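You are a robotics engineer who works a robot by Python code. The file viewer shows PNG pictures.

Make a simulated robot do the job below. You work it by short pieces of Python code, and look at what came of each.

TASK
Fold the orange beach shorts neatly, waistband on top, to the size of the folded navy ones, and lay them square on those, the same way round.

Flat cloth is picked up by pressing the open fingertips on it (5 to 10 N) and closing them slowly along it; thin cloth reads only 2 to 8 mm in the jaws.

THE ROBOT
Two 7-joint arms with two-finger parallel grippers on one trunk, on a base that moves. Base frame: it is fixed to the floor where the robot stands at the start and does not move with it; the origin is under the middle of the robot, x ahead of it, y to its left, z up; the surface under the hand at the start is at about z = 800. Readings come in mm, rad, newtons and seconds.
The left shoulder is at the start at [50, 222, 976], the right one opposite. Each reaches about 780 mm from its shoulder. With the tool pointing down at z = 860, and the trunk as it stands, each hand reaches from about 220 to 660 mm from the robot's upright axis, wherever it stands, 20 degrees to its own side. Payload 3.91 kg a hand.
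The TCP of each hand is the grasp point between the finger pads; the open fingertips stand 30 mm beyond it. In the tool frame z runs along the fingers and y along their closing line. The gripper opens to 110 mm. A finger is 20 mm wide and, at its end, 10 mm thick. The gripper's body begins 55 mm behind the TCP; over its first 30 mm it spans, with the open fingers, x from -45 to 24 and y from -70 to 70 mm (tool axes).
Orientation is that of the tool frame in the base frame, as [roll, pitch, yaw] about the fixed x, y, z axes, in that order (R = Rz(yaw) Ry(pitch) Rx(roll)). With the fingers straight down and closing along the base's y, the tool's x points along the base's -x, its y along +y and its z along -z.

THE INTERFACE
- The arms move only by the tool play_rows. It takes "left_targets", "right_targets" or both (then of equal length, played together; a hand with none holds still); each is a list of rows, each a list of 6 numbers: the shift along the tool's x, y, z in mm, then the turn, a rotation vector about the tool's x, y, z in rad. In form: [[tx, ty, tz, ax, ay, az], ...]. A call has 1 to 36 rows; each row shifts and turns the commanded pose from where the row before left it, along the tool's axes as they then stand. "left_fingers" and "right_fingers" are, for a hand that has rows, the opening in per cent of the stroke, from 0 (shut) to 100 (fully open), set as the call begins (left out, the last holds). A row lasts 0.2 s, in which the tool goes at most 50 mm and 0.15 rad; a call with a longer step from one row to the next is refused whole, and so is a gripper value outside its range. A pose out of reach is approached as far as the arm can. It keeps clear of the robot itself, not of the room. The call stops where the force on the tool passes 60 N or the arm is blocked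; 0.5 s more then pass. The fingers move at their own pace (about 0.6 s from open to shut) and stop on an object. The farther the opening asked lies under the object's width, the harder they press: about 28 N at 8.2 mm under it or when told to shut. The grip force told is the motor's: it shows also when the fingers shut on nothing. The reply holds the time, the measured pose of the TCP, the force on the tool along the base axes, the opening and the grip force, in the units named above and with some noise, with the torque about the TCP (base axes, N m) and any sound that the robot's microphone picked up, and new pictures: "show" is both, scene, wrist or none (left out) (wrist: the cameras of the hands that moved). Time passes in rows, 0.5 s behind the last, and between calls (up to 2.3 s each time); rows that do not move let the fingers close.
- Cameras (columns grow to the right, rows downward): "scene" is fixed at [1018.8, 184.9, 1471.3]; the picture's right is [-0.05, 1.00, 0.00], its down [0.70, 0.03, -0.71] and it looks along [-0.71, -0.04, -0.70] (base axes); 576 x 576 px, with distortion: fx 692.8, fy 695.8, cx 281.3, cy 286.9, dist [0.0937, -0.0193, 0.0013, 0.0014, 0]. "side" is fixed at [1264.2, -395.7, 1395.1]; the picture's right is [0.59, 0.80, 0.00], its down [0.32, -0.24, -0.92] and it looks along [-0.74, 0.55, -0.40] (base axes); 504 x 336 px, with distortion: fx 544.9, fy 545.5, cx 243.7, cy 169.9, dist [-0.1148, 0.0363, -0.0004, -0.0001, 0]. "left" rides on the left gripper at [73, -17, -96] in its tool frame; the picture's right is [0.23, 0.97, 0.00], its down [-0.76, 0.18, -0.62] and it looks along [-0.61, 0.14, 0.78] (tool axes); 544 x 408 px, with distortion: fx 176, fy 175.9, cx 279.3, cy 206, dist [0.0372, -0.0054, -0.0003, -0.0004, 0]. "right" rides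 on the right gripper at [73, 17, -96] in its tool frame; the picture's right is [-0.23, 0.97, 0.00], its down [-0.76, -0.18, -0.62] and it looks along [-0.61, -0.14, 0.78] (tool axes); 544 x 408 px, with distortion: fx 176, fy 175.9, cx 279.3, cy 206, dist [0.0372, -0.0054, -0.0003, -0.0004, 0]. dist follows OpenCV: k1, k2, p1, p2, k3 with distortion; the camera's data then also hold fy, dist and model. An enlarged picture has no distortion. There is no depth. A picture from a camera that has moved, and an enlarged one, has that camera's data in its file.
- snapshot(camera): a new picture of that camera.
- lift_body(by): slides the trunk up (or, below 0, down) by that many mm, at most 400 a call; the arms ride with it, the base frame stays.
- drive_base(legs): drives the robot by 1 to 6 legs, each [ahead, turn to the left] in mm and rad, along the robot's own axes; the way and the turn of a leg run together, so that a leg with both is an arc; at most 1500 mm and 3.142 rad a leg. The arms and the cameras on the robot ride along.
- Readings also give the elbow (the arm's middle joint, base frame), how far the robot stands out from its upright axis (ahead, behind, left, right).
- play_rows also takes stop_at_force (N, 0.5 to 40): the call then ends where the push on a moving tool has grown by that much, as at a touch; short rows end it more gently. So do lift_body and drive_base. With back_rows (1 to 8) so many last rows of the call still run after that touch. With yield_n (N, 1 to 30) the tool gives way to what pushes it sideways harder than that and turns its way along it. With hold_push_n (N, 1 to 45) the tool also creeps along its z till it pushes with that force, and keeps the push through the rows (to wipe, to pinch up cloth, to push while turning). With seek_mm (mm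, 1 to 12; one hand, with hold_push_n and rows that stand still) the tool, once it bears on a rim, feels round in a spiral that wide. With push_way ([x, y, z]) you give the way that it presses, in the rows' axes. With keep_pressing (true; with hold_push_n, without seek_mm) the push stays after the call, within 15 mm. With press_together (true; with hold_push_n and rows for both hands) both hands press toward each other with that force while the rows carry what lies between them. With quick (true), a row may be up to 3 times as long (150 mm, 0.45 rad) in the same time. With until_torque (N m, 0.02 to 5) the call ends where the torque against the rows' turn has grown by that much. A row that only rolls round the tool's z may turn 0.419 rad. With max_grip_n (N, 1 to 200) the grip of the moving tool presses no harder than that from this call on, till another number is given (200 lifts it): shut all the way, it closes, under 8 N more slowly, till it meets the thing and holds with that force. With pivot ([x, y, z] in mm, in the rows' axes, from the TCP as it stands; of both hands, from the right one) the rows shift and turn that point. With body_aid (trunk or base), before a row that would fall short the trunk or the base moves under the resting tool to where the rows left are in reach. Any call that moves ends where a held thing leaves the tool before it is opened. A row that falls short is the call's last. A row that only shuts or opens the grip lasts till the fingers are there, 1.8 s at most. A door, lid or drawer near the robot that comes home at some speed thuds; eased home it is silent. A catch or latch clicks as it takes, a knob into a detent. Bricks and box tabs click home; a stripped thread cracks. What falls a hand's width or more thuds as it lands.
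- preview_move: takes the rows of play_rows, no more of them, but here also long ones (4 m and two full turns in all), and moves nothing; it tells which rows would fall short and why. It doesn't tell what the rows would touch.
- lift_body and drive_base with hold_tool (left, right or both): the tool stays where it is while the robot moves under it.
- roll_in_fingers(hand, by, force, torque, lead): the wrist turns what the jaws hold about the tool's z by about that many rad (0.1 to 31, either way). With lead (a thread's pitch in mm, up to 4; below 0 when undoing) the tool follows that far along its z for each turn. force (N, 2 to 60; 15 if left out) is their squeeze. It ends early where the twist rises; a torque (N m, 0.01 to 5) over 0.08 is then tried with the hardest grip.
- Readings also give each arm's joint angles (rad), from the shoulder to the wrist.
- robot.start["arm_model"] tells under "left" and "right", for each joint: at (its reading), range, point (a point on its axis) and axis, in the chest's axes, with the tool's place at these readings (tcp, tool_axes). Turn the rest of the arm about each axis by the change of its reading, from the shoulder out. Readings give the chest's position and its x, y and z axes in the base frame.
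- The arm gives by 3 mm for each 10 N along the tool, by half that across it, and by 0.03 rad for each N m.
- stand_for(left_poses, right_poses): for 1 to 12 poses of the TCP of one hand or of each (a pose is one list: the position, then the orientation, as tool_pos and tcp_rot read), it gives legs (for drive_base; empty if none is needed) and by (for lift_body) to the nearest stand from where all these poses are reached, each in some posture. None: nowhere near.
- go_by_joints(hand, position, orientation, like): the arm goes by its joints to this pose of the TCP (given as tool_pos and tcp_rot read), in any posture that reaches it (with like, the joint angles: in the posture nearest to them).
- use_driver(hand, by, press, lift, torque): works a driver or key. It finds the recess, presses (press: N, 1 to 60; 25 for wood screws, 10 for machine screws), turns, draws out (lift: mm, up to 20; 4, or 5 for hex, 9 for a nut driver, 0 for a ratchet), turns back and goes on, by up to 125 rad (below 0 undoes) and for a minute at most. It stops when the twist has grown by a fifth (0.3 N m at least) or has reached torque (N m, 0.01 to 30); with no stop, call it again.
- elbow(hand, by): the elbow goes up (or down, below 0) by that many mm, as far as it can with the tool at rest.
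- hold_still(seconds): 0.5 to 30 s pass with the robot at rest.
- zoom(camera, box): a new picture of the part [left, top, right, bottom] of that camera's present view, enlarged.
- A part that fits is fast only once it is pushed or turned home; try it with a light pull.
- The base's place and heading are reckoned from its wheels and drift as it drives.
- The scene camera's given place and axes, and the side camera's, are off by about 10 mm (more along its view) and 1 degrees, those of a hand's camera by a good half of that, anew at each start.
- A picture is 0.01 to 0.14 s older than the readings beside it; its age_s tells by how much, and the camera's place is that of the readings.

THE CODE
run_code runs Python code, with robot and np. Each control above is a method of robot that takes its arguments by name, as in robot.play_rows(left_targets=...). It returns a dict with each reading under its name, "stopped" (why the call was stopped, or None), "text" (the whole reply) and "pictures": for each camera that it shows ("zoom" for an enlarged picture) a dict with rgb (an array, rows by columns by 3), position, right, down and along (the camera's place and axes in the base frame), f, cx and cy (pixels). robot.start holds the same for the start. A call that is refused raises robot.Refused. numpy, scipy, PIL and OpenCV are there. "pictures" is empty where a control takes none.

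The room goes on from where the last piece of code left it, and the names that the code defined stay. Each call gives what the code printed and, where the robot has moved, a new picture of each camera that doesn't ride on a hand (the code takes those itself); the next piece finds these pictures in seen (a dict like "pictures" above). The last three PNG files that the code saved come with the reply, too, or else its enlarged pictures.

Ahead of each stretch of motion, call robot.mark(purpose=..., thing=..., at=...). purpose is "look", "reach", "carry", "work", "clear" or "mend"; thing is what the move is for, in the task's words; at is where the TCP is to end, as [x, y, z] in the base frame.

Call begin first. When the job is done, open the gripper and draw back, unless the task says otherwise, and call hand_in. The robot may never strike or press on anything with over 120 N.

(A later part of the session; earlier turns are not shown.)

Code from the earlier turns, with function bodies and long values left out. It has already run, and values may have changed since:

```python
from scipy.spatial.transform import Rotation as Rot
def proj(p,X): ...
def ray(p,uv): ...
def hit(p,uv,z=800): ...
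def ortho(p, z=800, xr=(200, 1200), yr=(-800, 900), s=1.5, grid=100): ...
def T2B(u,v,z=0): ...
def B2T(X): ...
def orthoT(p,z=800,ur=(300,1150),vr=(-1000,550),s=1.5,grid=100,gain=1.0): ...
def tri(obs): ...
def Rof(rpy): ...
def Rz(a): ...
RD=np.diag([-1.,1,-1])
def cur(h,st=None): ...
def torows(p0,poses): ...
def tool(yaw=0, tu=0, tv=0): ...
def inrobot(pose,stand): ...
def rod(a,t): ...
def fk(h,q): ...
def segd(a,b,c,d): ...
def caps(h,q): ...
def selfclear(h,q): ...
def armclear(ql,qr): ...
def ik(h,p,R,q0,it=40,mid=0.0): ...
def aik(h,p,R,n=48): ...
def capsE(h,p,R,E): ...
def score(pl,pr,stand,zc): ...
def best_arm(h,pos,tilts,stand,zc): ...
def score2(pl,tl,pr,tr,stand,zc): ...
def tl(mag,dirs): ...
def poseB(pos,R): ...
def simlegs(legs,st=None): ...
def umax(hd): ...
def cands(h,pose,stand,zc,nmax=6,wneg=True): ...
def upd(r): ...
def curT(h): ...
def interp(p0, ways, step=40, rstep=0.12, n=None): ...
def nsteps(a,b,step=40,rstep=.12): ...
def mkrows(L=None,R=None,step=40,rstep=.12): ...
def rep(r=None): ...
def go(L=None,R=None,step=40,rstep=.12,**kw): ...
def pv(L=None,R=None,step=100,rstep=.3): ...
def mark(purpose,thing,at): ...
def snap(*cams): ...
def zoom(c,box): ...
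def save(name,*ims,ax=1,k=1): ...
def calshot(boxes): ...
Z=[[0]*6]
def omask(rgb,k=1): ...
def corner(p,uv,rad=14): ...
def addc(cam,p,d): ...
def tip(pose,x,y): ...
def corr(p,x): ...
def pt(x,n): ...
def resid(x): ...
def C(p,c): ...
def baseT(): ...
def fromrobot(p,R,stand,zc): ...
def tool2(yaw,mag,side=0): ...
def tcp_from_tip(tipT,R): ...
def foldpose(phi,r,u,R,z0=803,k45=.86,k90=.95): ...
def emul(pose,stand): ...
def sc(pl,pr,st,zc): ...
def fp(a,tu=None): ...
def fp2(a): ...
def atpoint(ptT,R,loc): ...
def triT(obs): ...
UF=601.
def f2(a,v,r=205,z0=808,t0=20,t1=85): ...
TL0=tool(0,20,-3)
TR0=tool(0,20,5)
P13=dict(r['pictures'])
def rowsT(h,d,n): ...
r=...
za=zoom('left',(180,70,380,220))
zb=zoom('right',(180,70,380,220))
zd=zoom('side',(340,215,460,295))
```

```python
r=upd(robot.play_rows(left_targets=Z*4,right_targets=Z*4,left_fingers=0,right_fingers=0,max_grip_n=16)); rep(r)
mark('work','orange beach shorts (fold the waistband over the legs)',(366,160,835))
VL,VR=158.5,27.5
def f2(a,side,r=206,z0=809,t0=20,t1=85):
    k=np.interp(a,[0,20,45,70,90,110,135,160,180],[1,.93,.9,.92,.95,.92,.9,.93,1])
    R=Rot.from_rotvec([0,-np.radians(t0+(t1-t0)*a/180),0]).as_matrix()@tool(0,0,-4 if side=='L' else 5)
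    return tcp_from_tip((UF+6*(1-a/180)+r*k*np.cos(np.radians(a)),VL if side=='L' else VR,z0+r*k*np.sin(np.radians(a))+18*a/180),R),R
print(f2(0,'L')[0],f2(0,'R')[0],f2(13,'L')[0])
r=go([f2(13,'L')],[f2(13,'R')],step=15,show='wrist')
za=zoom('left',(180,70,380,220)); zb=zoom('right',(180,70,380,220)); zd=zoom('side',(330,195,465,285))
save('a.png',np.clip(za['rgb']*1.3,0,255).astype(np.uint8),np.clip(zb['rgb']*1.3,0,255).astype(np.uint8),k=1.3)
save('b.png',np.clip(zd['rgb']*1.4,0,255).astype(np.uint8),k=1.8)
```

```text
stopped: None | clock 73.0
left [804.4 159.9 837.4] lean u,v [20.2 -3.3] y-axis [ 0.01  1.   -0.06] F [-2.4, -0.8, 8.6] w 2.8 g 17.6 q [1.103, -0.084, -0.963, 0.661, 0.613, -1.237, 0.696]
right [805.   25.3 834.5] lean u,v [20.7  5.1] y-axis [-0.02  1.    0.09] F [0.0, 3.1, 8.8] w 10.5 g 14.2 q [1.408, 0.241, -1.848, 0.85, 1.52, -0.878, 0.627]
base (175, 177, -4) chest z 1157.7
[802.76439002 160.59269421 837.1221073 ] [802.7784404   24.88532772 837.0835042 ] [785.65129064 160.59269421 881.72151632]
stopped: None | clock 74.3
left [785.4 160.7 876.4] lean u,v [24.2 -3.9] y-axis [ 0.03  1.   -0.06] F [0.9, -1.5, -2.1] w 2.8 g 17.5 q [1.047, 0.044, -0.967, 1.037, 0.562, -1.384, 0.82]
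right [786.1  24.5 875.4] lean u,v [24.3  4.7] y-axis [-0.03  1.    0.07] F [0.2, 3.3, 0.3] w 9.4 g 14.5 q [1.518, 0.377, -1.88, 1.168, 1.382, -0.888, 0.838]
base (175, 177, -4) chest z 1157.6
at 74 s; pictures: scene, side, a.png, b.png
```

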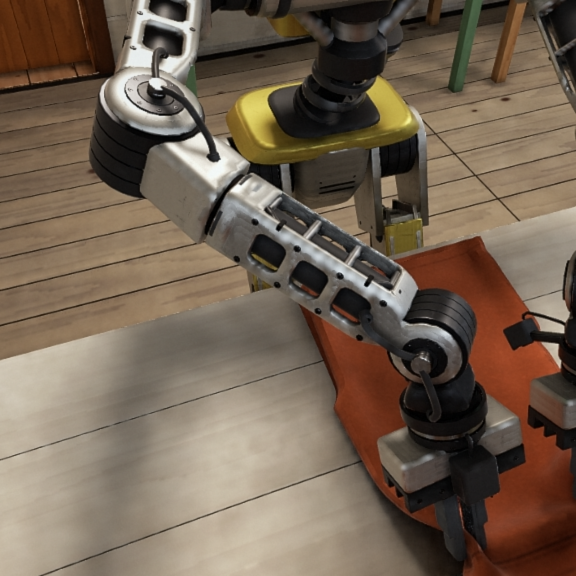

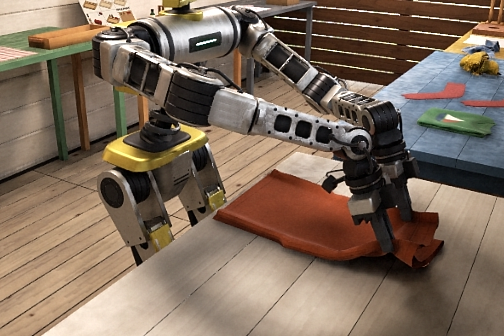

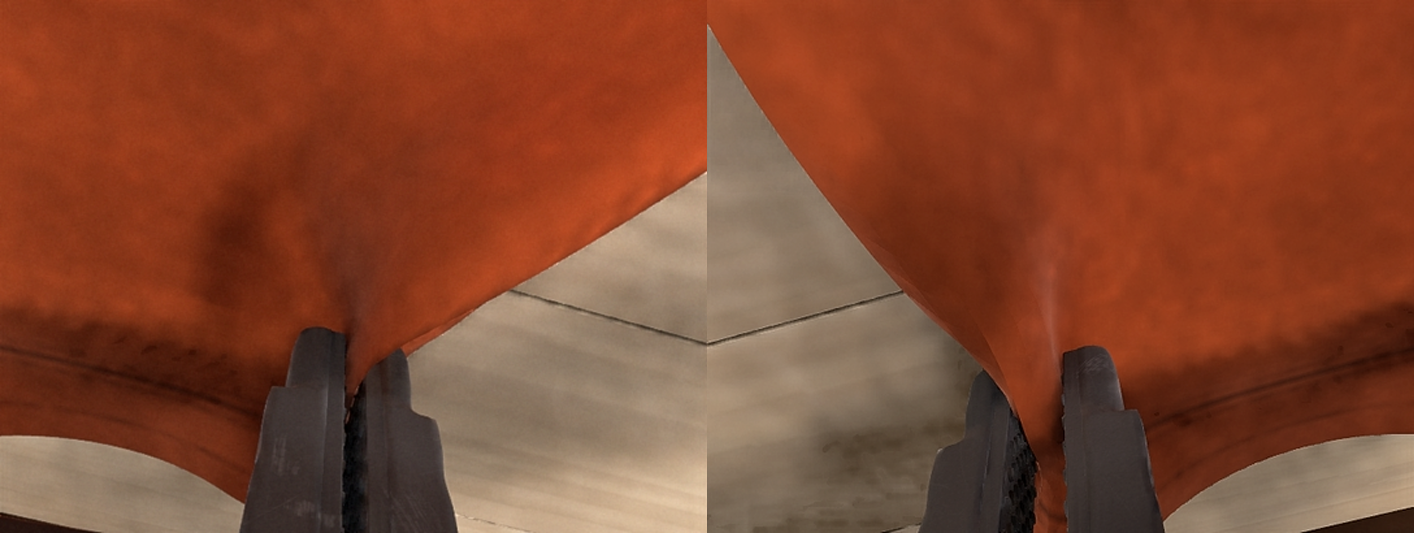

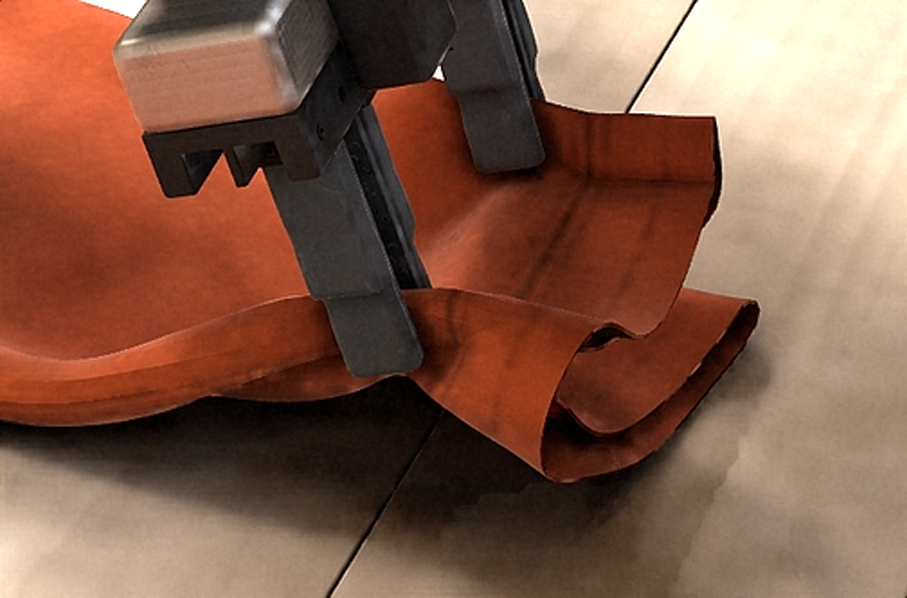

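```python
mark('mend','orange beach shorts (left grip missed the lower layer)',(803,165,842))
r=go([((803,160.5,841),TL0)],[((804,25,838),TR0)],step=15)
r=go([((802,166,846),tool(0,20,-1)),((796,166,872),tool(0,20))],None,step=12,left_fingers=40,show='wrist')
P14=dict(r['pictures'])
za=zoom('left',(170,60,390,225)); zd=zoom('side',(330,195,465,285))
save('a.png',np.clip(za['rgb']*1.3,0,255).astype(np.uint8),np.clip(zd['rgb']*1.4,0,255).astype(np.uint8),k=1.4)
save('b.png',orthoT(C(P14['left'],'left'),808,ur=(700,920),vr=(-60,260),s=.45,grid=20,gain=1.3))
```

```text
stopped: None | clock 75.4
left [802.6 160.5 841.7] lean u,v [20.2 -2.9] y-axis [ 0.01  1.   -0.05] F [0.5, -3.0, 0.9] w 2.8 g 17.0 q [1.094, -0.072, -0.951, 0.707, 0.595, -1.271, 0.709]
right [803.3  24.3 838.9] lean u,v [19.8  5. ] y-axis [-0.02  1.    0.09] F [-0.6, 2.7, 1.2] w 9.4 g 15.2 q [1.41, 0.251, -1.819, 0.866, 1.504, -0.915, 0.623]
base (175, 177, -4) chest z 1157.7
stopped: None | clock 76.8
left [797.  166.6 871.4] lean u,v [19.8  0.1] y-axis [-0.  1.  0.] F [1.4, -0.8, -1.7] w 43.8 g 0.1 q [1.119, -0.044, -0.955, 0.81, 0.579, -1.403, 0.747]
right [803.6  23.2 838.4] lean u,v [19.8  4.8] y-axis [-0.01  1.    0.08] F [-0.1, 0.4, 0.6] w 9.4 g 14.1 q [1.41, 0.251, -1.82, 0.866, 1.501, -0.915, 0.627]
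base (175, 177, -4) chest z 1157.7
at 77 s; pictures: scene, side, a.png, b.png
```

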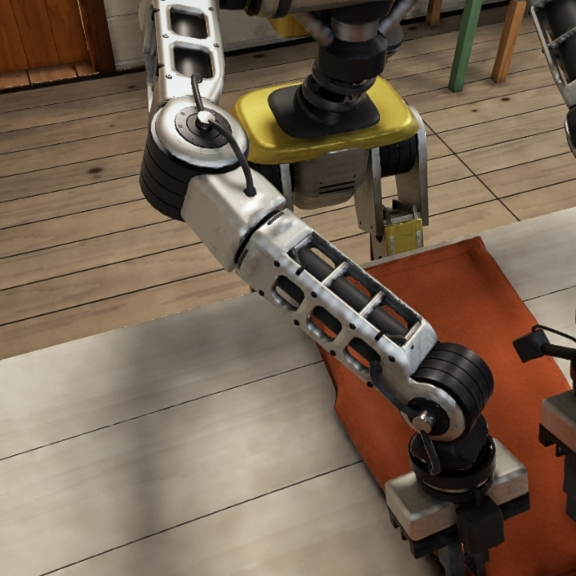

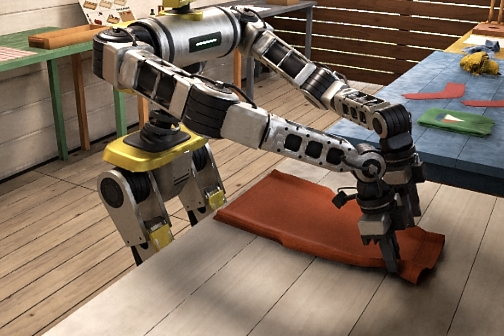

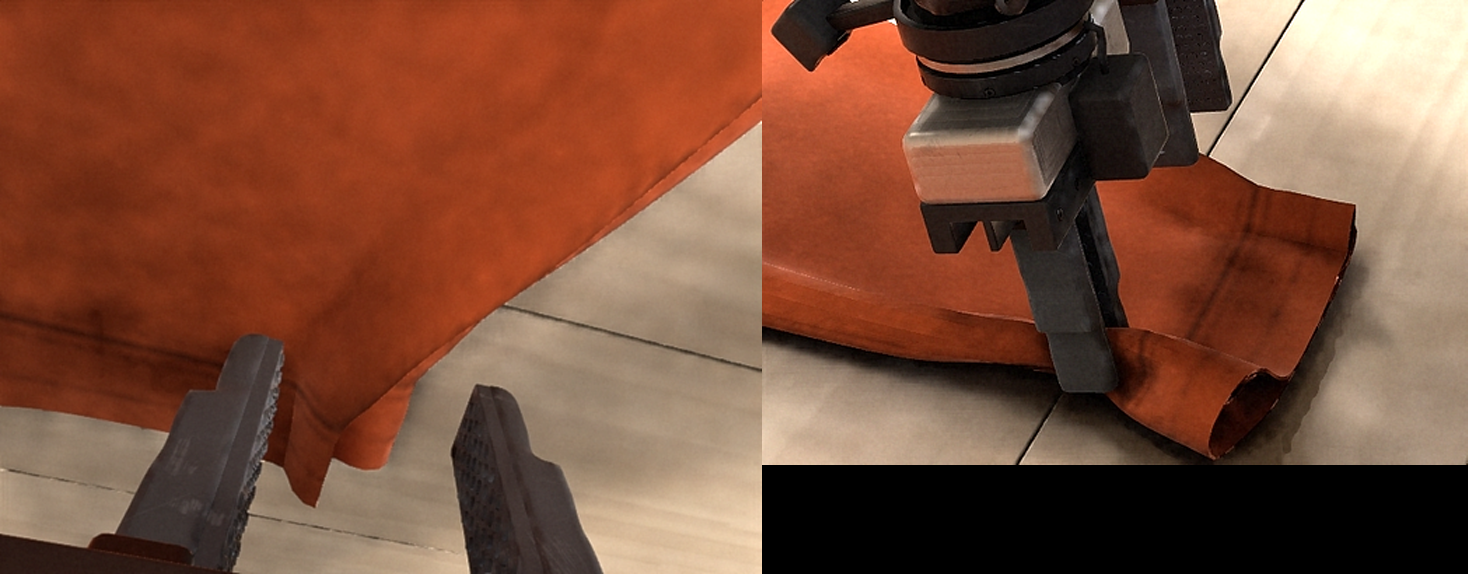

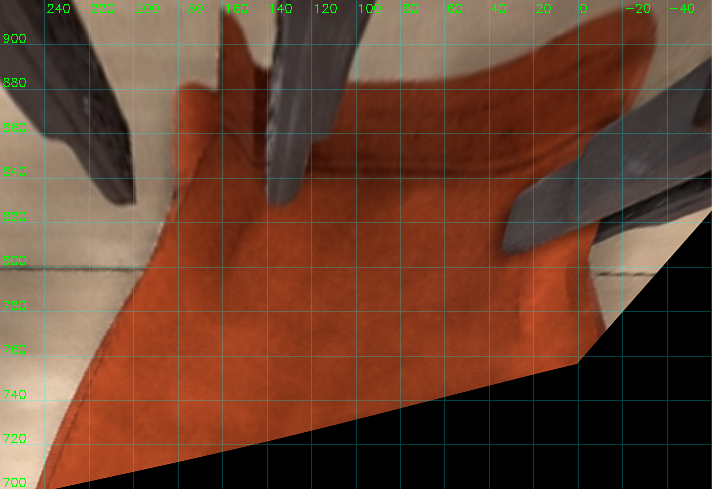

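```python
TL0=tool2(-25,20)
cp=np.array([795,157.,805.5])
pL=atpoint(cp,TL0,(10,0,30)); print(pL[0])
pv([(pL[0]+[0,0,15],TL0),pL,(pL[0]+[-5,-12,0],TL0)],None)
r=go([(pL[0]+[-2,0,22],TL0),(pL[0]+[-1,0,3],TL0)],None,step=15,rstep=.12,left_fingers=37)
r=upd(robot.play_rows(left_targets=Z*6,hold_push_n=10,show='wrist')); rep(r); print(r['left_ft_torque'])
za=zoom('left',(180,70,380,220)); zd=zoom('side',(300,150,470,290))
save('a.png',np.clip(za['rgb']*1.3,0,255).astype(np.uint8),np.clip(zd['rgb']*1.4,0,255).astype(np.uint8),k=1.4)
```

```text
[794.21724182 157.36500613 837.11098006]
every row is in reach
stopped: None | clock 78.6
left [792.6 157.4 840. ] lean u,v [18.2 -7.9] y-axis [0.42 0.91 0.01] F [-0.6, 0.7, 2.5] w 40.6 g 0.0 q [1.066, -0.012, -0.96, 0.801, 0.696, -1.265, 0.284]
right [803.6  23.3 838.5] lean u,v [19.8  4.8] y-axis [-0.01  1.    0.08] F [-0.1, 0.4, 0.6] w 9.4 g 14.4 q [1.41, 0.251, -1.82, 0.866, 1.501, -0.915, 0.627]
base (175, 177, -4) chest z 1157.7
stopped: None | clock 80.0
left [794.3 156.6 838.7] lean u,v [18.3 -7.9] y-axis [0.42 0.91 0.01] F [-4.1, 0.8, 7.9] w 40.6 g 0.2 q [1.073, -0.024, -0.96, 0.773, 0.695, -1.253, 0.276]
right [803.2  23.3 838.8] lean u,v [19.9  4.8] y-axis [-0.01  1.    0.08] F [0.4, 0.4, 0.5] w 9.4 g 14.1 q [1.41, 0.251, -1.82, 0.864, 1.501, -0.915, 0.627]
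base (175, 177, -4) chest z 1157.7
[-0.19, 0.07, 0.08]
at 80 s; pictures: scene, side, a.png
```

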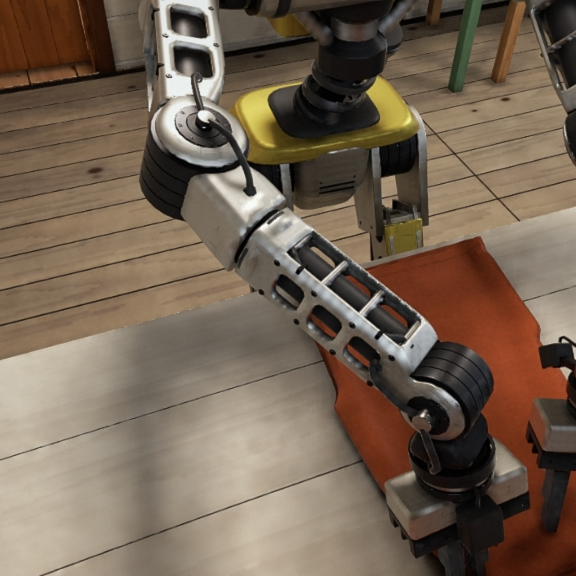

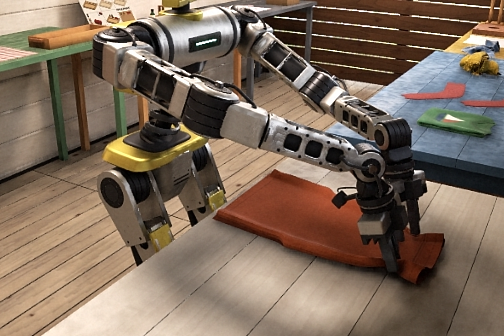

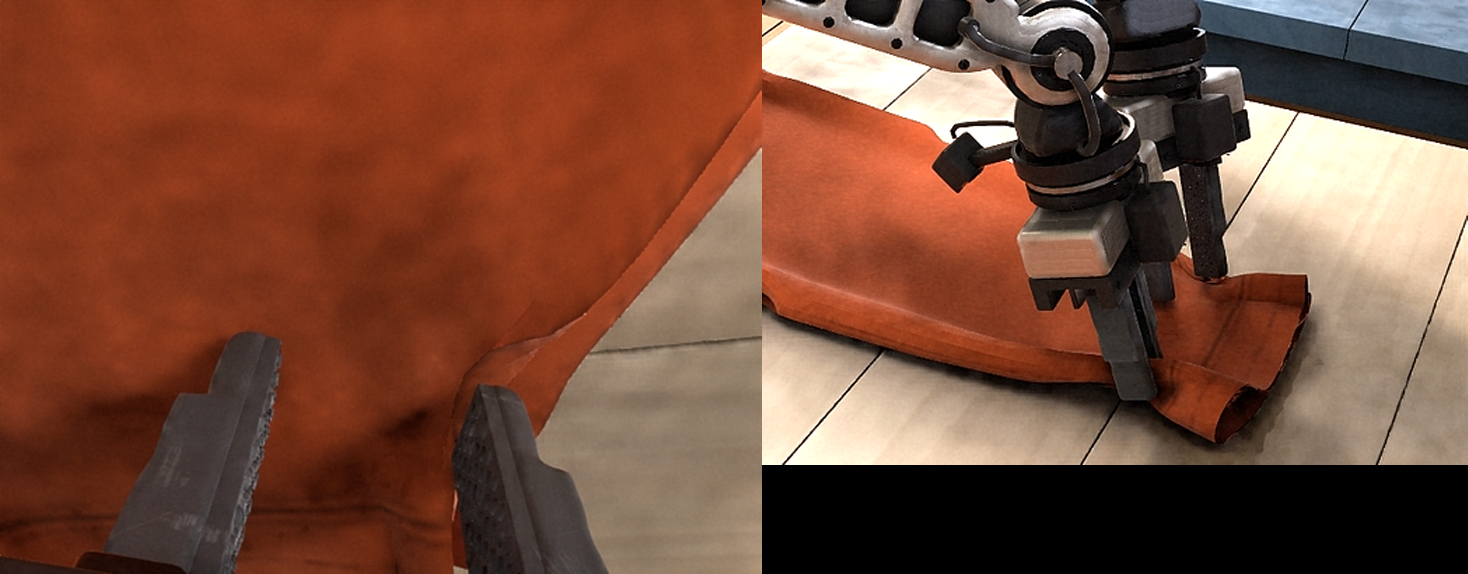

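```python
p,R=curT('left')
TL0=R@Rot.from_rotvec([np.radians(1.3),0,0]).as_matrix()
print('y-axis z',TL0[2,1])
if TL0[2,1]>R[2,1]: TL0=R@Rot.from_rotvec([-np.radians(1.3),0,0]).as_matrix()
print('y-axis z',TL0[2,1])
r=go([(p+[-1,0,20],TL0),(p+[-8,-7,18],TL0),(p+[-7,-5,3],TL0)],None,step=12)
r=upd(robot.play_rows(left_targets=Z*6,hold_push_n=10,show='wrist')); rep(r); print(r['left_ft_torque'])
za=zoom('left',(180,70,380,220)); zd=zoom('side',(300,150,470,290))
save('a.png',np.clip(za['rgb']*1.3,0,255).astype(np.uint8),np.clip(zd['rgb']*1.4,0,255).astype(np.uint8),k=1.4)
```

```text
y-axis z -0.015125590617884589
y-axis z -0.015125590617884589
stopped: None | clock 81.5
left [787.8 150.9 839.5] lean u,v [17.8 -9.3] y-axis [ 0.43  0.9  -0.01] F [-1.0, -1.7, 5.9] w 40.6 g 0.0 q [1.054, -0.014, -0.949, 0.82, 0.698, -1.265, 0.279]
right [803.4  23.2 838.7] lean u,v [19.8  4.8] y-axis [-0.01  1.    0.08] F [0.3, 0.1, 0.4] w 9.4 g 13.9 q [1.41, 0.251, -1.82, 0.864, 1.501, -0.915, 0.627]
base (175, 177, -4) chest z 1157.8
stopped: None | clock 82.9
left [788.4 150.4 838.9] lean u,v [17.9 -9. ] y-axis [ 0.43  0.9  -0.01] F [-3.6, -0.2, 9.4] w 40.6 g 0.2 q [1.058, -0.021, -0.951, 0.806, 0.695, -1.262, 0.278]
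right [803.1  23.3 838.9] lean u,v [19.9  4.8] y-axis [-0.01  1.    0.08] F [0.7, 0.1, 0.2] w 9.4 g 13.7 q [1.41, 0.251, -1.82, 0.864, 1.501, -0.915, 0.627]
base (175, 177, -4) chest z 1157.7
[0.13, 0.04, 0.18]
at 83 s; pictures: scene, side, a.png
```

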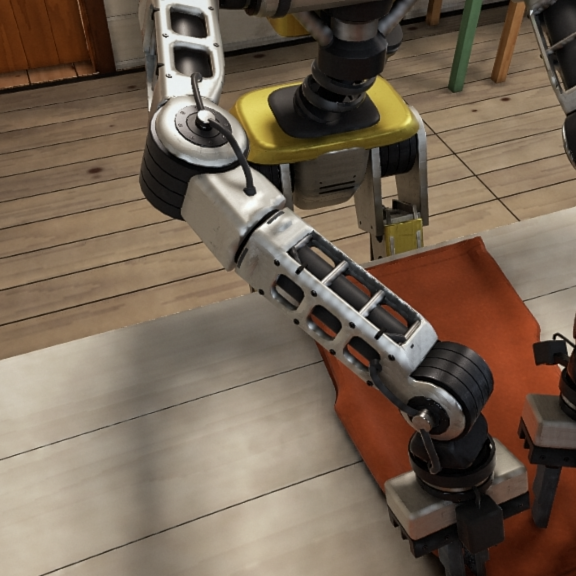

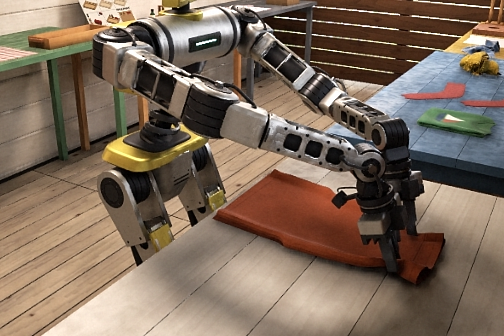

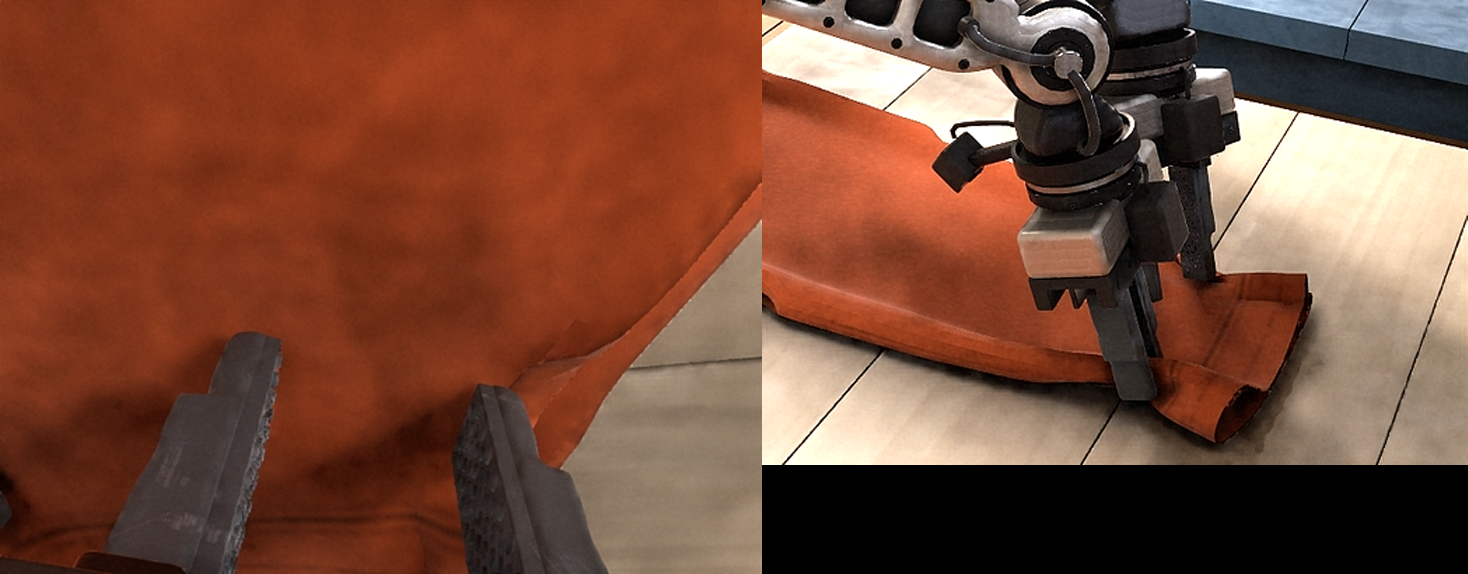

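```python
r=upd(robot.play_rows(left_targets=rowsT('left',(-4.3,-9,0),4)+Z*5,left_fingers=0,hold_push_n=10,max_grip_n=7.9)); rep(r)
r=upd(robot.play_rows(left_targets=Z*4,left_fingers=0,max_grip_n=16,show='wrist')); rep(r)
za=zoom('left',(180,70,380,220)); zd=zoom('side',(300,150,470,290))
save('a.png',np.clip(za['rgb']*1.3,0,255).astype(np.uint8),np.clip(zd['rgb']*1.4,0,255).astype(np.uint8),k=1.4)
```

```text
stopped: None | clock 85.2
left [786.3 142.2 838.5] lean u,v [18.1 -8.8] y-axis [ 0.43  0.9  -0.01] F [-1.7, 3.1, 10.5] w 16.8 g 2.5 q [1.059, -0.042, -0.953, 0.792, 0.682, -1.257, 0.29]
right [803.1  23.5 839. ] lean u,v [19.9  4.8] y-axis [-0.01  1.    0.08] F [0.7, -0.1, 0.3] w 9.4 g 14.8 q [1.41, 0.251, -1.82, 0.864, 1.501, -0.915, 0.627]
base (175, 177, -4) chest z 1157.7
stopped: None | clock 86.4
left [786.2 141.4 838.8] lean u,v [18.1 -9.4] y-axis [ 0.43  0.9  -0.01] F [-1.6, 0.0, 9.6] w 6.6 g 19.5 q [1.056, -0.038, -0.949, 0.799, 0.686, -1.253, 0.288]
right [803.2  23.4 839. ] lean u,v [19.9  4.8] y-axis [-0.01  1.    0.08] F [0.7, 0.3, 0.2] w 9.4 g 13.7 q [1.41, 0.251, -1.82, 0.864, 1.501, -0.915, 0.627]
base (175, 177, -4) chest z 1157.7
at 87 s; pictures: scene, side, a.png
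```

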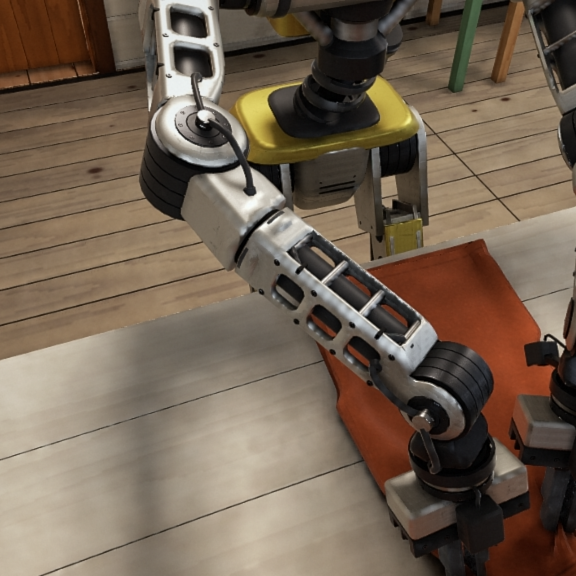

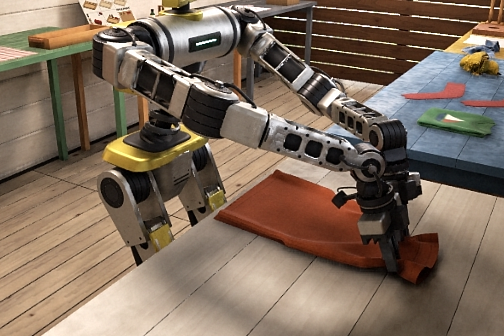

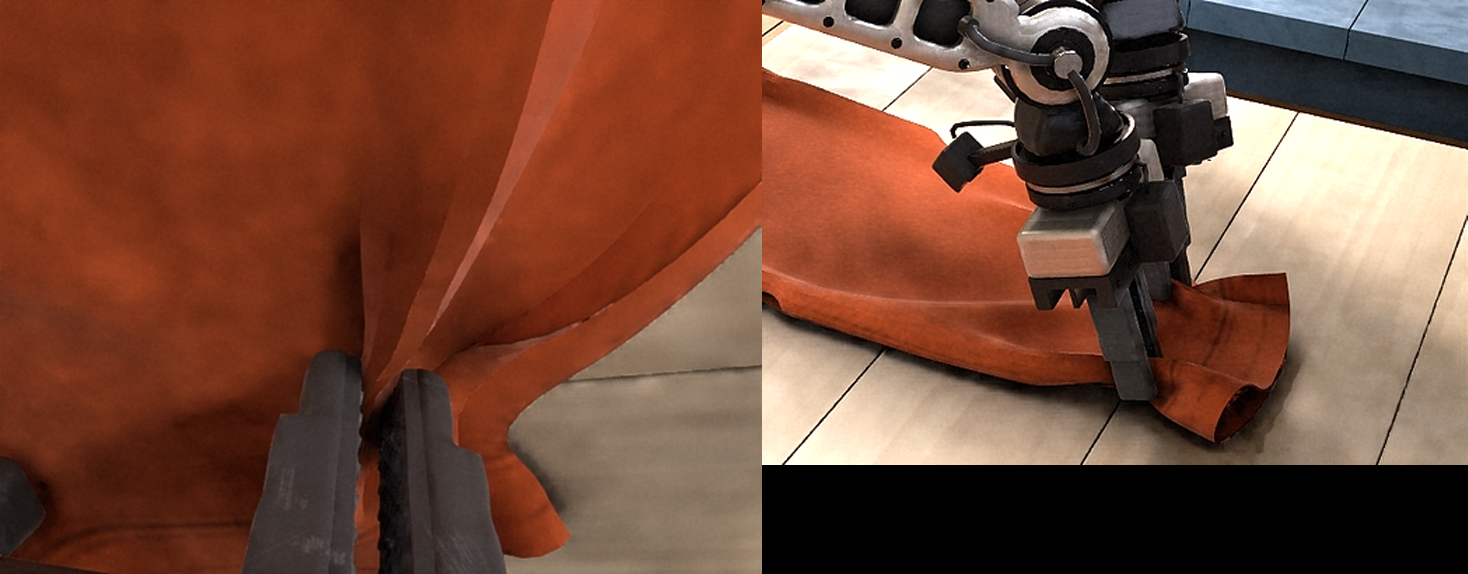

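```python
pL0,RL0=curT('left'); pR0,RR0=curT('right')
tipL=pL0+30*RL0[:,2]; tipR=pR0+30*RR0[:,2]; print(tipL,tipR)
def f2(a,side,dt=65,dz=16):
    tip0,R0=(tipL,RL0) if side=='L' else (tipR,RR0)
    r=tip0[0]-4-UF
    k=np.interp(a,[0,20,45,70,90,110,135,160,180],[1,.93,.9,.92,.95,.92,.9,.93,1])
    R=Rot.from_rotvec([0,-np.radians(dt*a/180),0]).as_matrix()@R0
    return tcp_from_tip((UF+4*(1-a/180)+r*k*np.cos(np.radians(a)),tip0[1],810+r*k*np.sin(np.radians(a))+dz*a/180),R),R
mark('work','orange beach shorts (fold the waistband over the legs)',(380,140,835))
r=go([f2(14,'L')],[f2(14,'R')],step=15,show='wrist')
za=zoom('left',(180,70,380,220)); zd=zoom('side',(330,195,465,285))
save('a.png',np.clip(za['rgb']*1.3,0,255).astype(np.uint8),np.clip(zd['rgb']*1.4,0,255).astype(np.uint8),k=1.4)
```

```text
[795.55588141 136.50628063 810.7159555 ] [813.38735931  25.9328976  810.89872512]
stopped: None | clock 88.2
left [768.6 141.7 875.3] lean u,v [22.5 -9.4] y-axis [0.43 0.9  0.02] F [1.7, 0.0, -1.6] w 6.3 g 17.8 q [1.016, 0.059, -0.962, 1.11, 0.621, -1.363, 0.417]
right [784.7  23.2 885.6] lean u,v [24.7  4.9] y-axis [-0.02  1.    0.08] F [1.1, 1.7, -0.2] w 9.1 g 17.5 q [1.52, 0.4, -1.843, 1.201, 1.358, -0.915, 0.86]
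base (175, 177, -4) chest z 1157.6
at 89 s; pictures: scene, side, a.png
```

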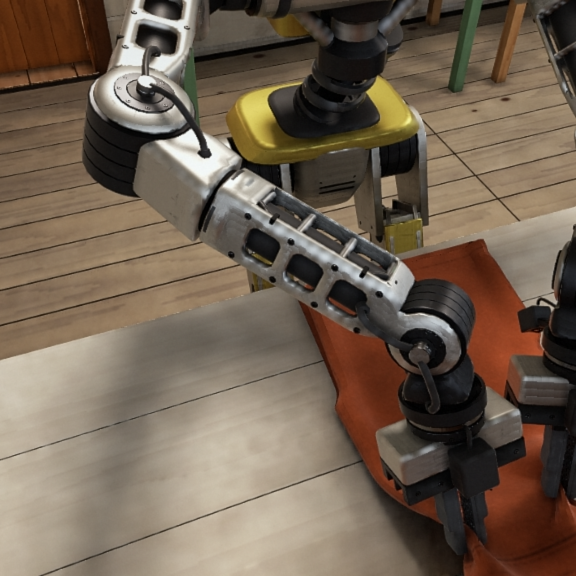

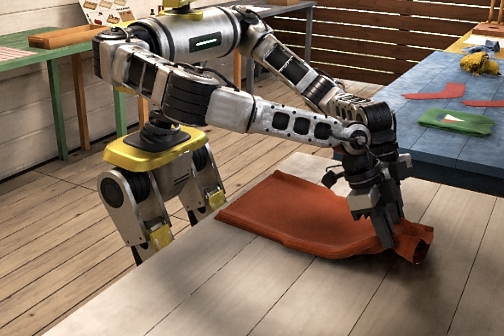

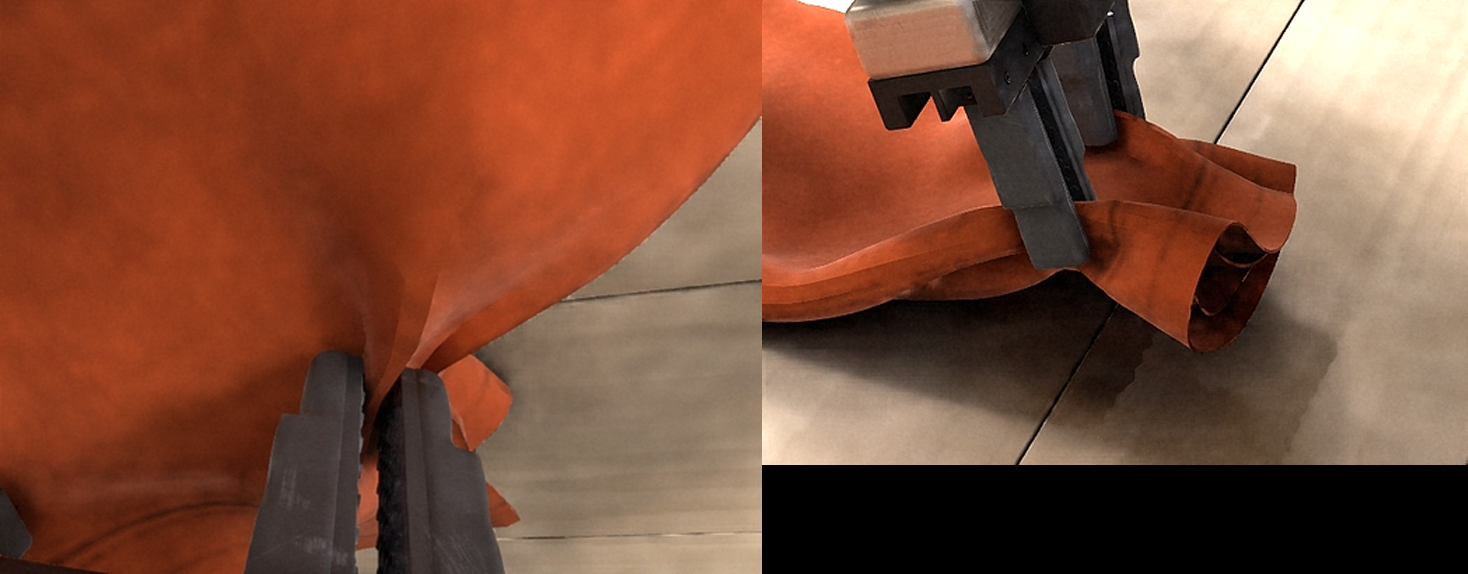

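```python
zd=zoom('side',(375,210,459,266)); zl=zoom('left',(270,130,400,228)); pr=snap('right')['right']; pl=snap('left')['left']
g=lambda p,k=1.5:np.clip(p['rgb']*k,0,255).astype(np.uint8)
save('a.png',g(zd,1.8),g(zl,1.3),k=1.5); save('b.png',pl,pr,k=1.4)
```

```text
at 89 s; pictures: a.png, b.png
```

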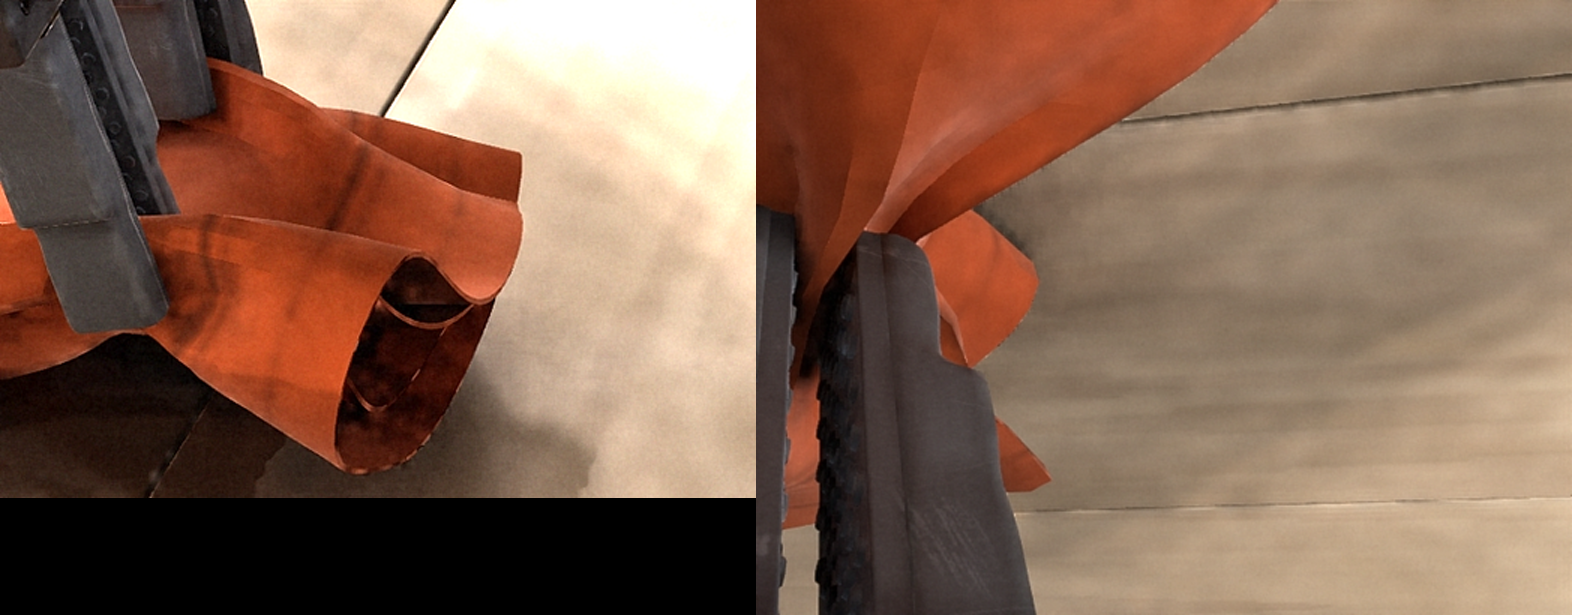

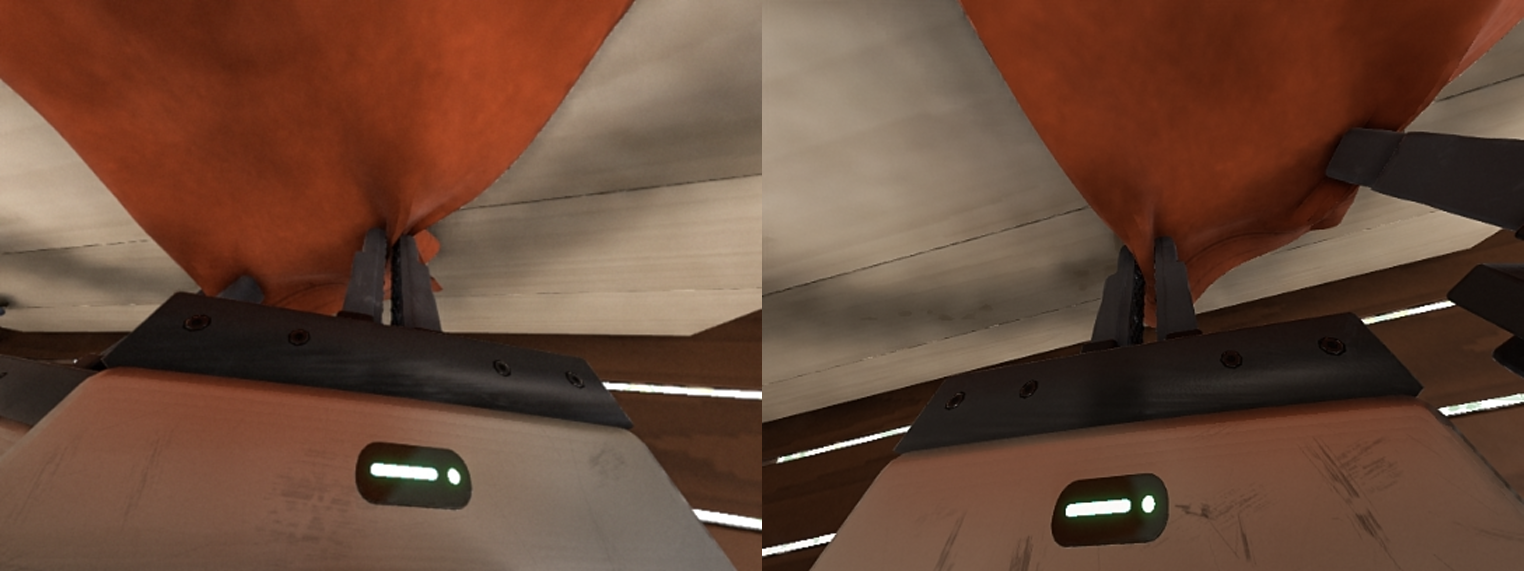

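```python
mark('mend','orange beach shorts (left grip missed the lower layer)',(800,175,840))
r=go([(pL0+[3,6,4],RL0)],[(pR0+[0,0,0],RR0)],step=15)
TL1=tool2(-25,20)
r=go([(pL0+[8,18,8],RL0),((797,180,880),TL1)],None,step=14,left_fingers=50,show='wrist')
P15=dict(r['pictures'])
za=zoom('left',(170,60,390,225)); zd=zoom('side',(330,195,465,285))
save('a.png',g(za,1.3),g(zd,1.4),k=1.4)
save('b.png',orthoT(C(P15['left'],'left'),804,ur=(700,920),vr=(-60,260),s=.45,grid=20,gain=1.3))
```

```text
stopped: None | clock 89.8
left [788.7 146.3 843.3] lean u,v [18.3 -9.3] y-axis [ 0.43  0.9  -0.01] F [-0.9, -3.2, 0.0] w 6.3 g 17.6 q [1.054, -0.026, -0.937, 0.82, 0.679, -1.269, 0.284]
right [803.   24.1 839.2] lean u,v [20.1  4.6] y-axis [-0.01  1.    0.08] F [1.7, 2.7, 2.4] w 9.1 g 18.0 q [1.4, 0.255, -1.794, 0.876, 1.463, -0.927, 0.644]
base (175, 177, -4) chest z 1157.7
stopped: None | clock 91.3
left [797.6 181.7 879.2] lean u,v [18.  -8.6] y-axis [ 0.42  0.91 -0.01] F [-0.6, -2.2, -1.3] w 54.6 g 0.0 q [1.086, 0.066, -0.895, 0.93, 0.714, -1.377, 0.264]
right [803.2  23.2 839.3] lean u,v [20.   4.4] y-axis [-0.01  1.    0.08] F [1.7, 1.7, 1.9] w 9.1 g 17.7 q [1.401, 0.258, -1.794, 0.878, 1.464, -0.927, 0.642]
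base (175, 177, -4) chest z 1157.7
at 91 s; pictures: scene, side, a.png, b.png
```

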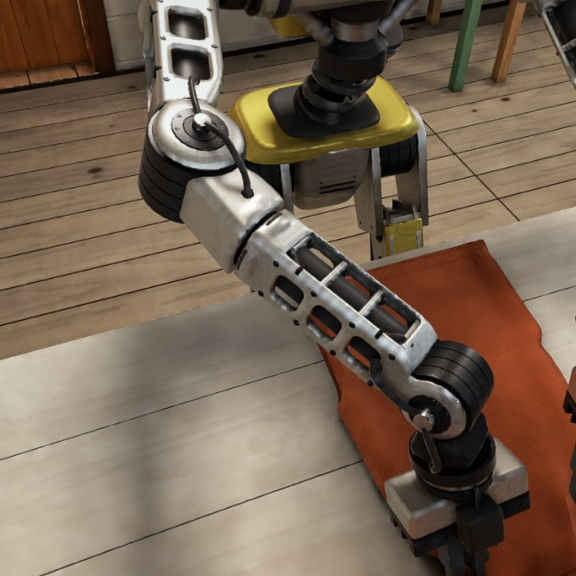

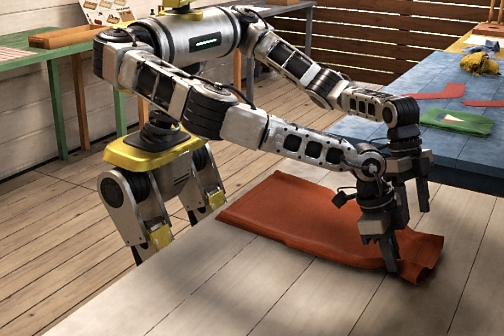

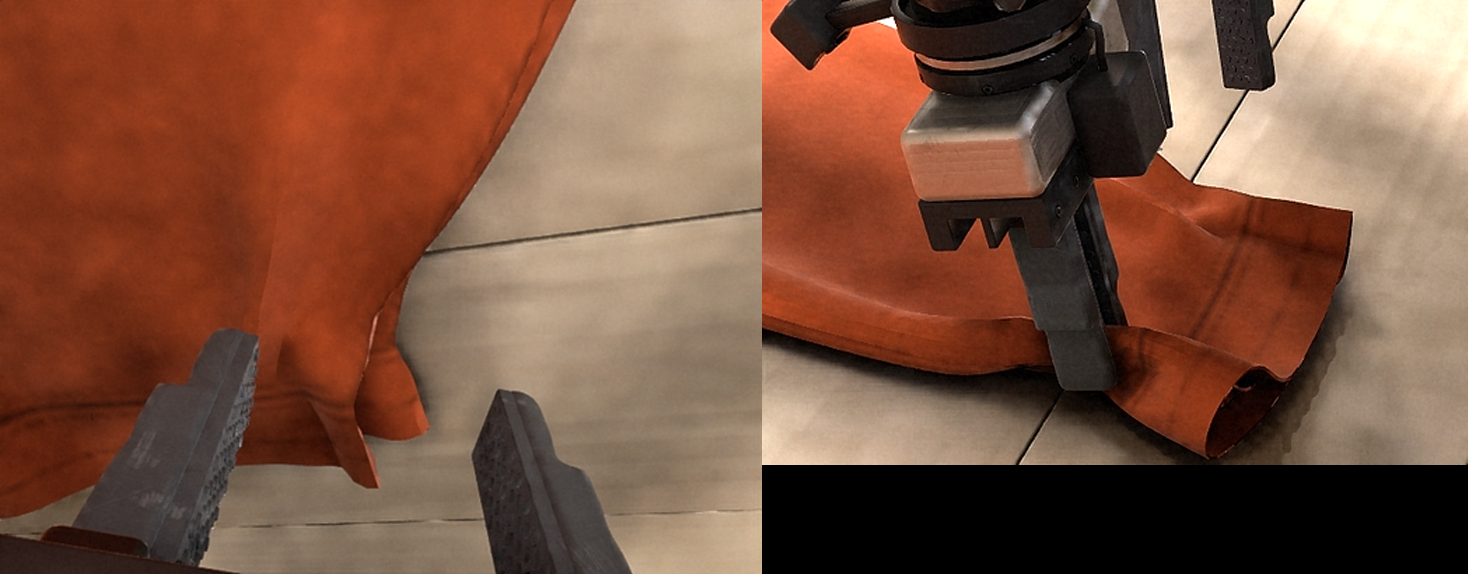

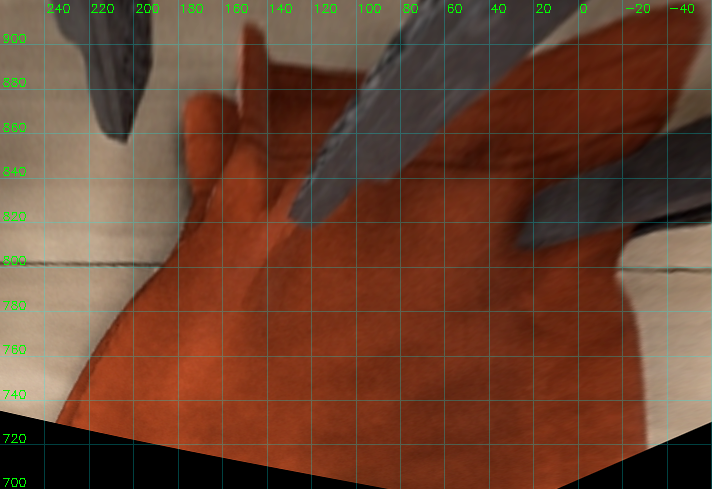

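```python
def tool3(yaw,lean,roll):
    return Rot.from_euler('ZXY',[yaw,roll,-lean],degrees=True).as_matrix()@RD
def upose(w,Pin,yaw=-25,lean=20,dh=5.6):
    al=np.degrees(np.arcsin(dh/(w+7)))
    return atpoint(Pin,tool3(yaw,lean,-al),(10,-w/2,30))
Pin=np.array([781.,146.,807.])
ps=upose(50,Pin); print(ps[0],ps[1][:,1])
r=go([(ps[0]+[-1,2,20],ps[1]),(ps[0]+[-1,0,3],ps[1])],None,step=15,left_fingers=45.7)
r=upd(robot.play_rows(left_targets=Z*6,hold_push_n=10,show='wrist')); rep(r); print(r['left_ft_torque'])
za=zoom('left',(200,90,400,240)); zd=zoom('side',(330,195,465,285))
save('a.png',g(za,1.3),g(zd,1.4),k=1.4)
```

```text
[792.04408501 171.72775321 836.00191203] [ 0.42057372  0.90192325 -0.09824561]
stopped: None | clock 92.6
left [790.9 171.2 839.2] lean u,v [ 15.6 -13. ] y-axis [ 0.42  0.9  -0.1 ] F [-0.2, 0.0, 1.3] w 50.8 g 0.2 q [1.025, 0.038, -0.866, 0.848, 0.749, -1.276, 0.218]
right [803.2  23.2 839.3] lean u,v [20.   4.4] y-axis [-0.01  1.    0.08] F [1.7, 1.7, 1.9] w 9.1 g 17.9 q [1.401, 0.257, -1.794, 0.878, 1.464, -0.927, 0.642]
base (175, 177, -4) chest z 1157.7
stopped: None | clock 94.0
left [791.9 170.7 836.9] lean u,v [ 15.8 -12.4] y-axis [ 0.42  0.91 -0.09] F [-5.6, 1.6, 8.5] w 50.8 g 0.4 q [1.03, 0.026, -0.869, 0.822, 0.74, -1.267, 0.216]
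right [802.6  23.4 839.6] lean u,v [20.1  4.4] y-axis [-0.01  1.    0.08] F [2.0, 1.7, 1.8] w 9.1 g 17.4 q [1.4, 0.257, -1.794, 0.876, 1.464, -0.927, 0.642]
base (175, 177, -4) chest z 1157.7
[0.11, 0.12, 0.27]
at 94 s; pictures: scene, side, a.png
```

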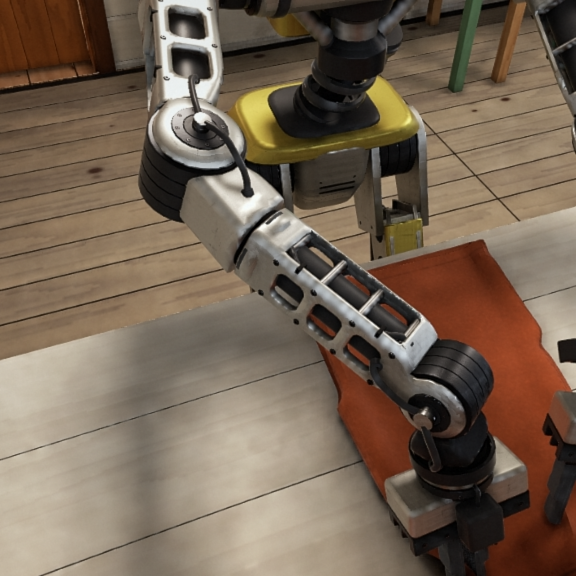

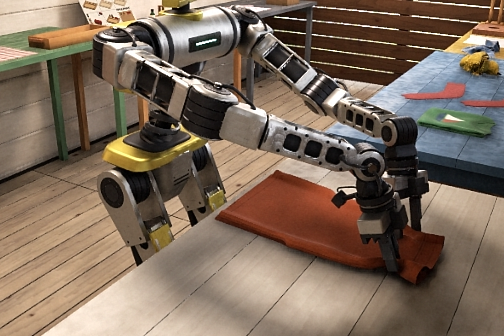

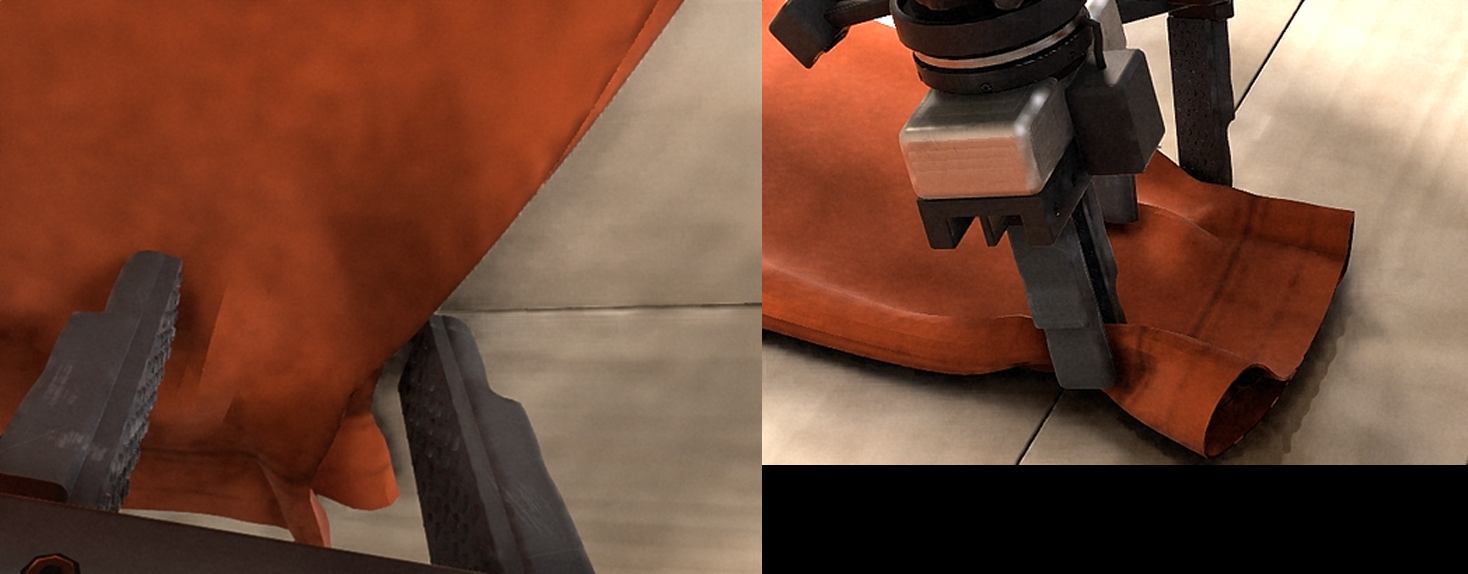

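```python
def ustep(w0,w1,Pin,yaw=-25,lean=20,dh=5.6): 
    a=upose(w0,Pin,yaw,lean,dh); b=upose(w1,Pin,yaw,lean,dh); return torows(a,interp(a,[b],n=[2]))
for w0,w1 in ((50,41),(41,32),(32,24)):
    r=upd(robot.play_rows(left_targets=ustep(w0,w1,Pin)+Z,left_fingers=w1/1.1,hold_push_n=10,max_grip_n=20)); print(r['left_width'],r['left_force'],r['left_ft_torque'],r['left_grip_force'],curT('left')[0].round(1))
za=zoom('left',(200,90,400,240)); zd=zoom('side',(330,195,465,285))
save('a.png',g(za,1.3),g(zd,1.4),k=1.4)
```

```text
42.0 [-2.4, 6.5, 9.2] [0.27, 0.22, 0.15] 2.3 [792.1 170.2 836.8]
32.2 [-3.7, 7.4, 8.9] [0.55, 0.14, 0.21] 3.6 [791.3 167.8 836.9]
24.8 [-4.8, 9.0, 8.5] [0.32, 0.02, 0.19] 3.4 [790.5 165.2 837.1]
at 97 s; pictures: scene, side, a.png
```

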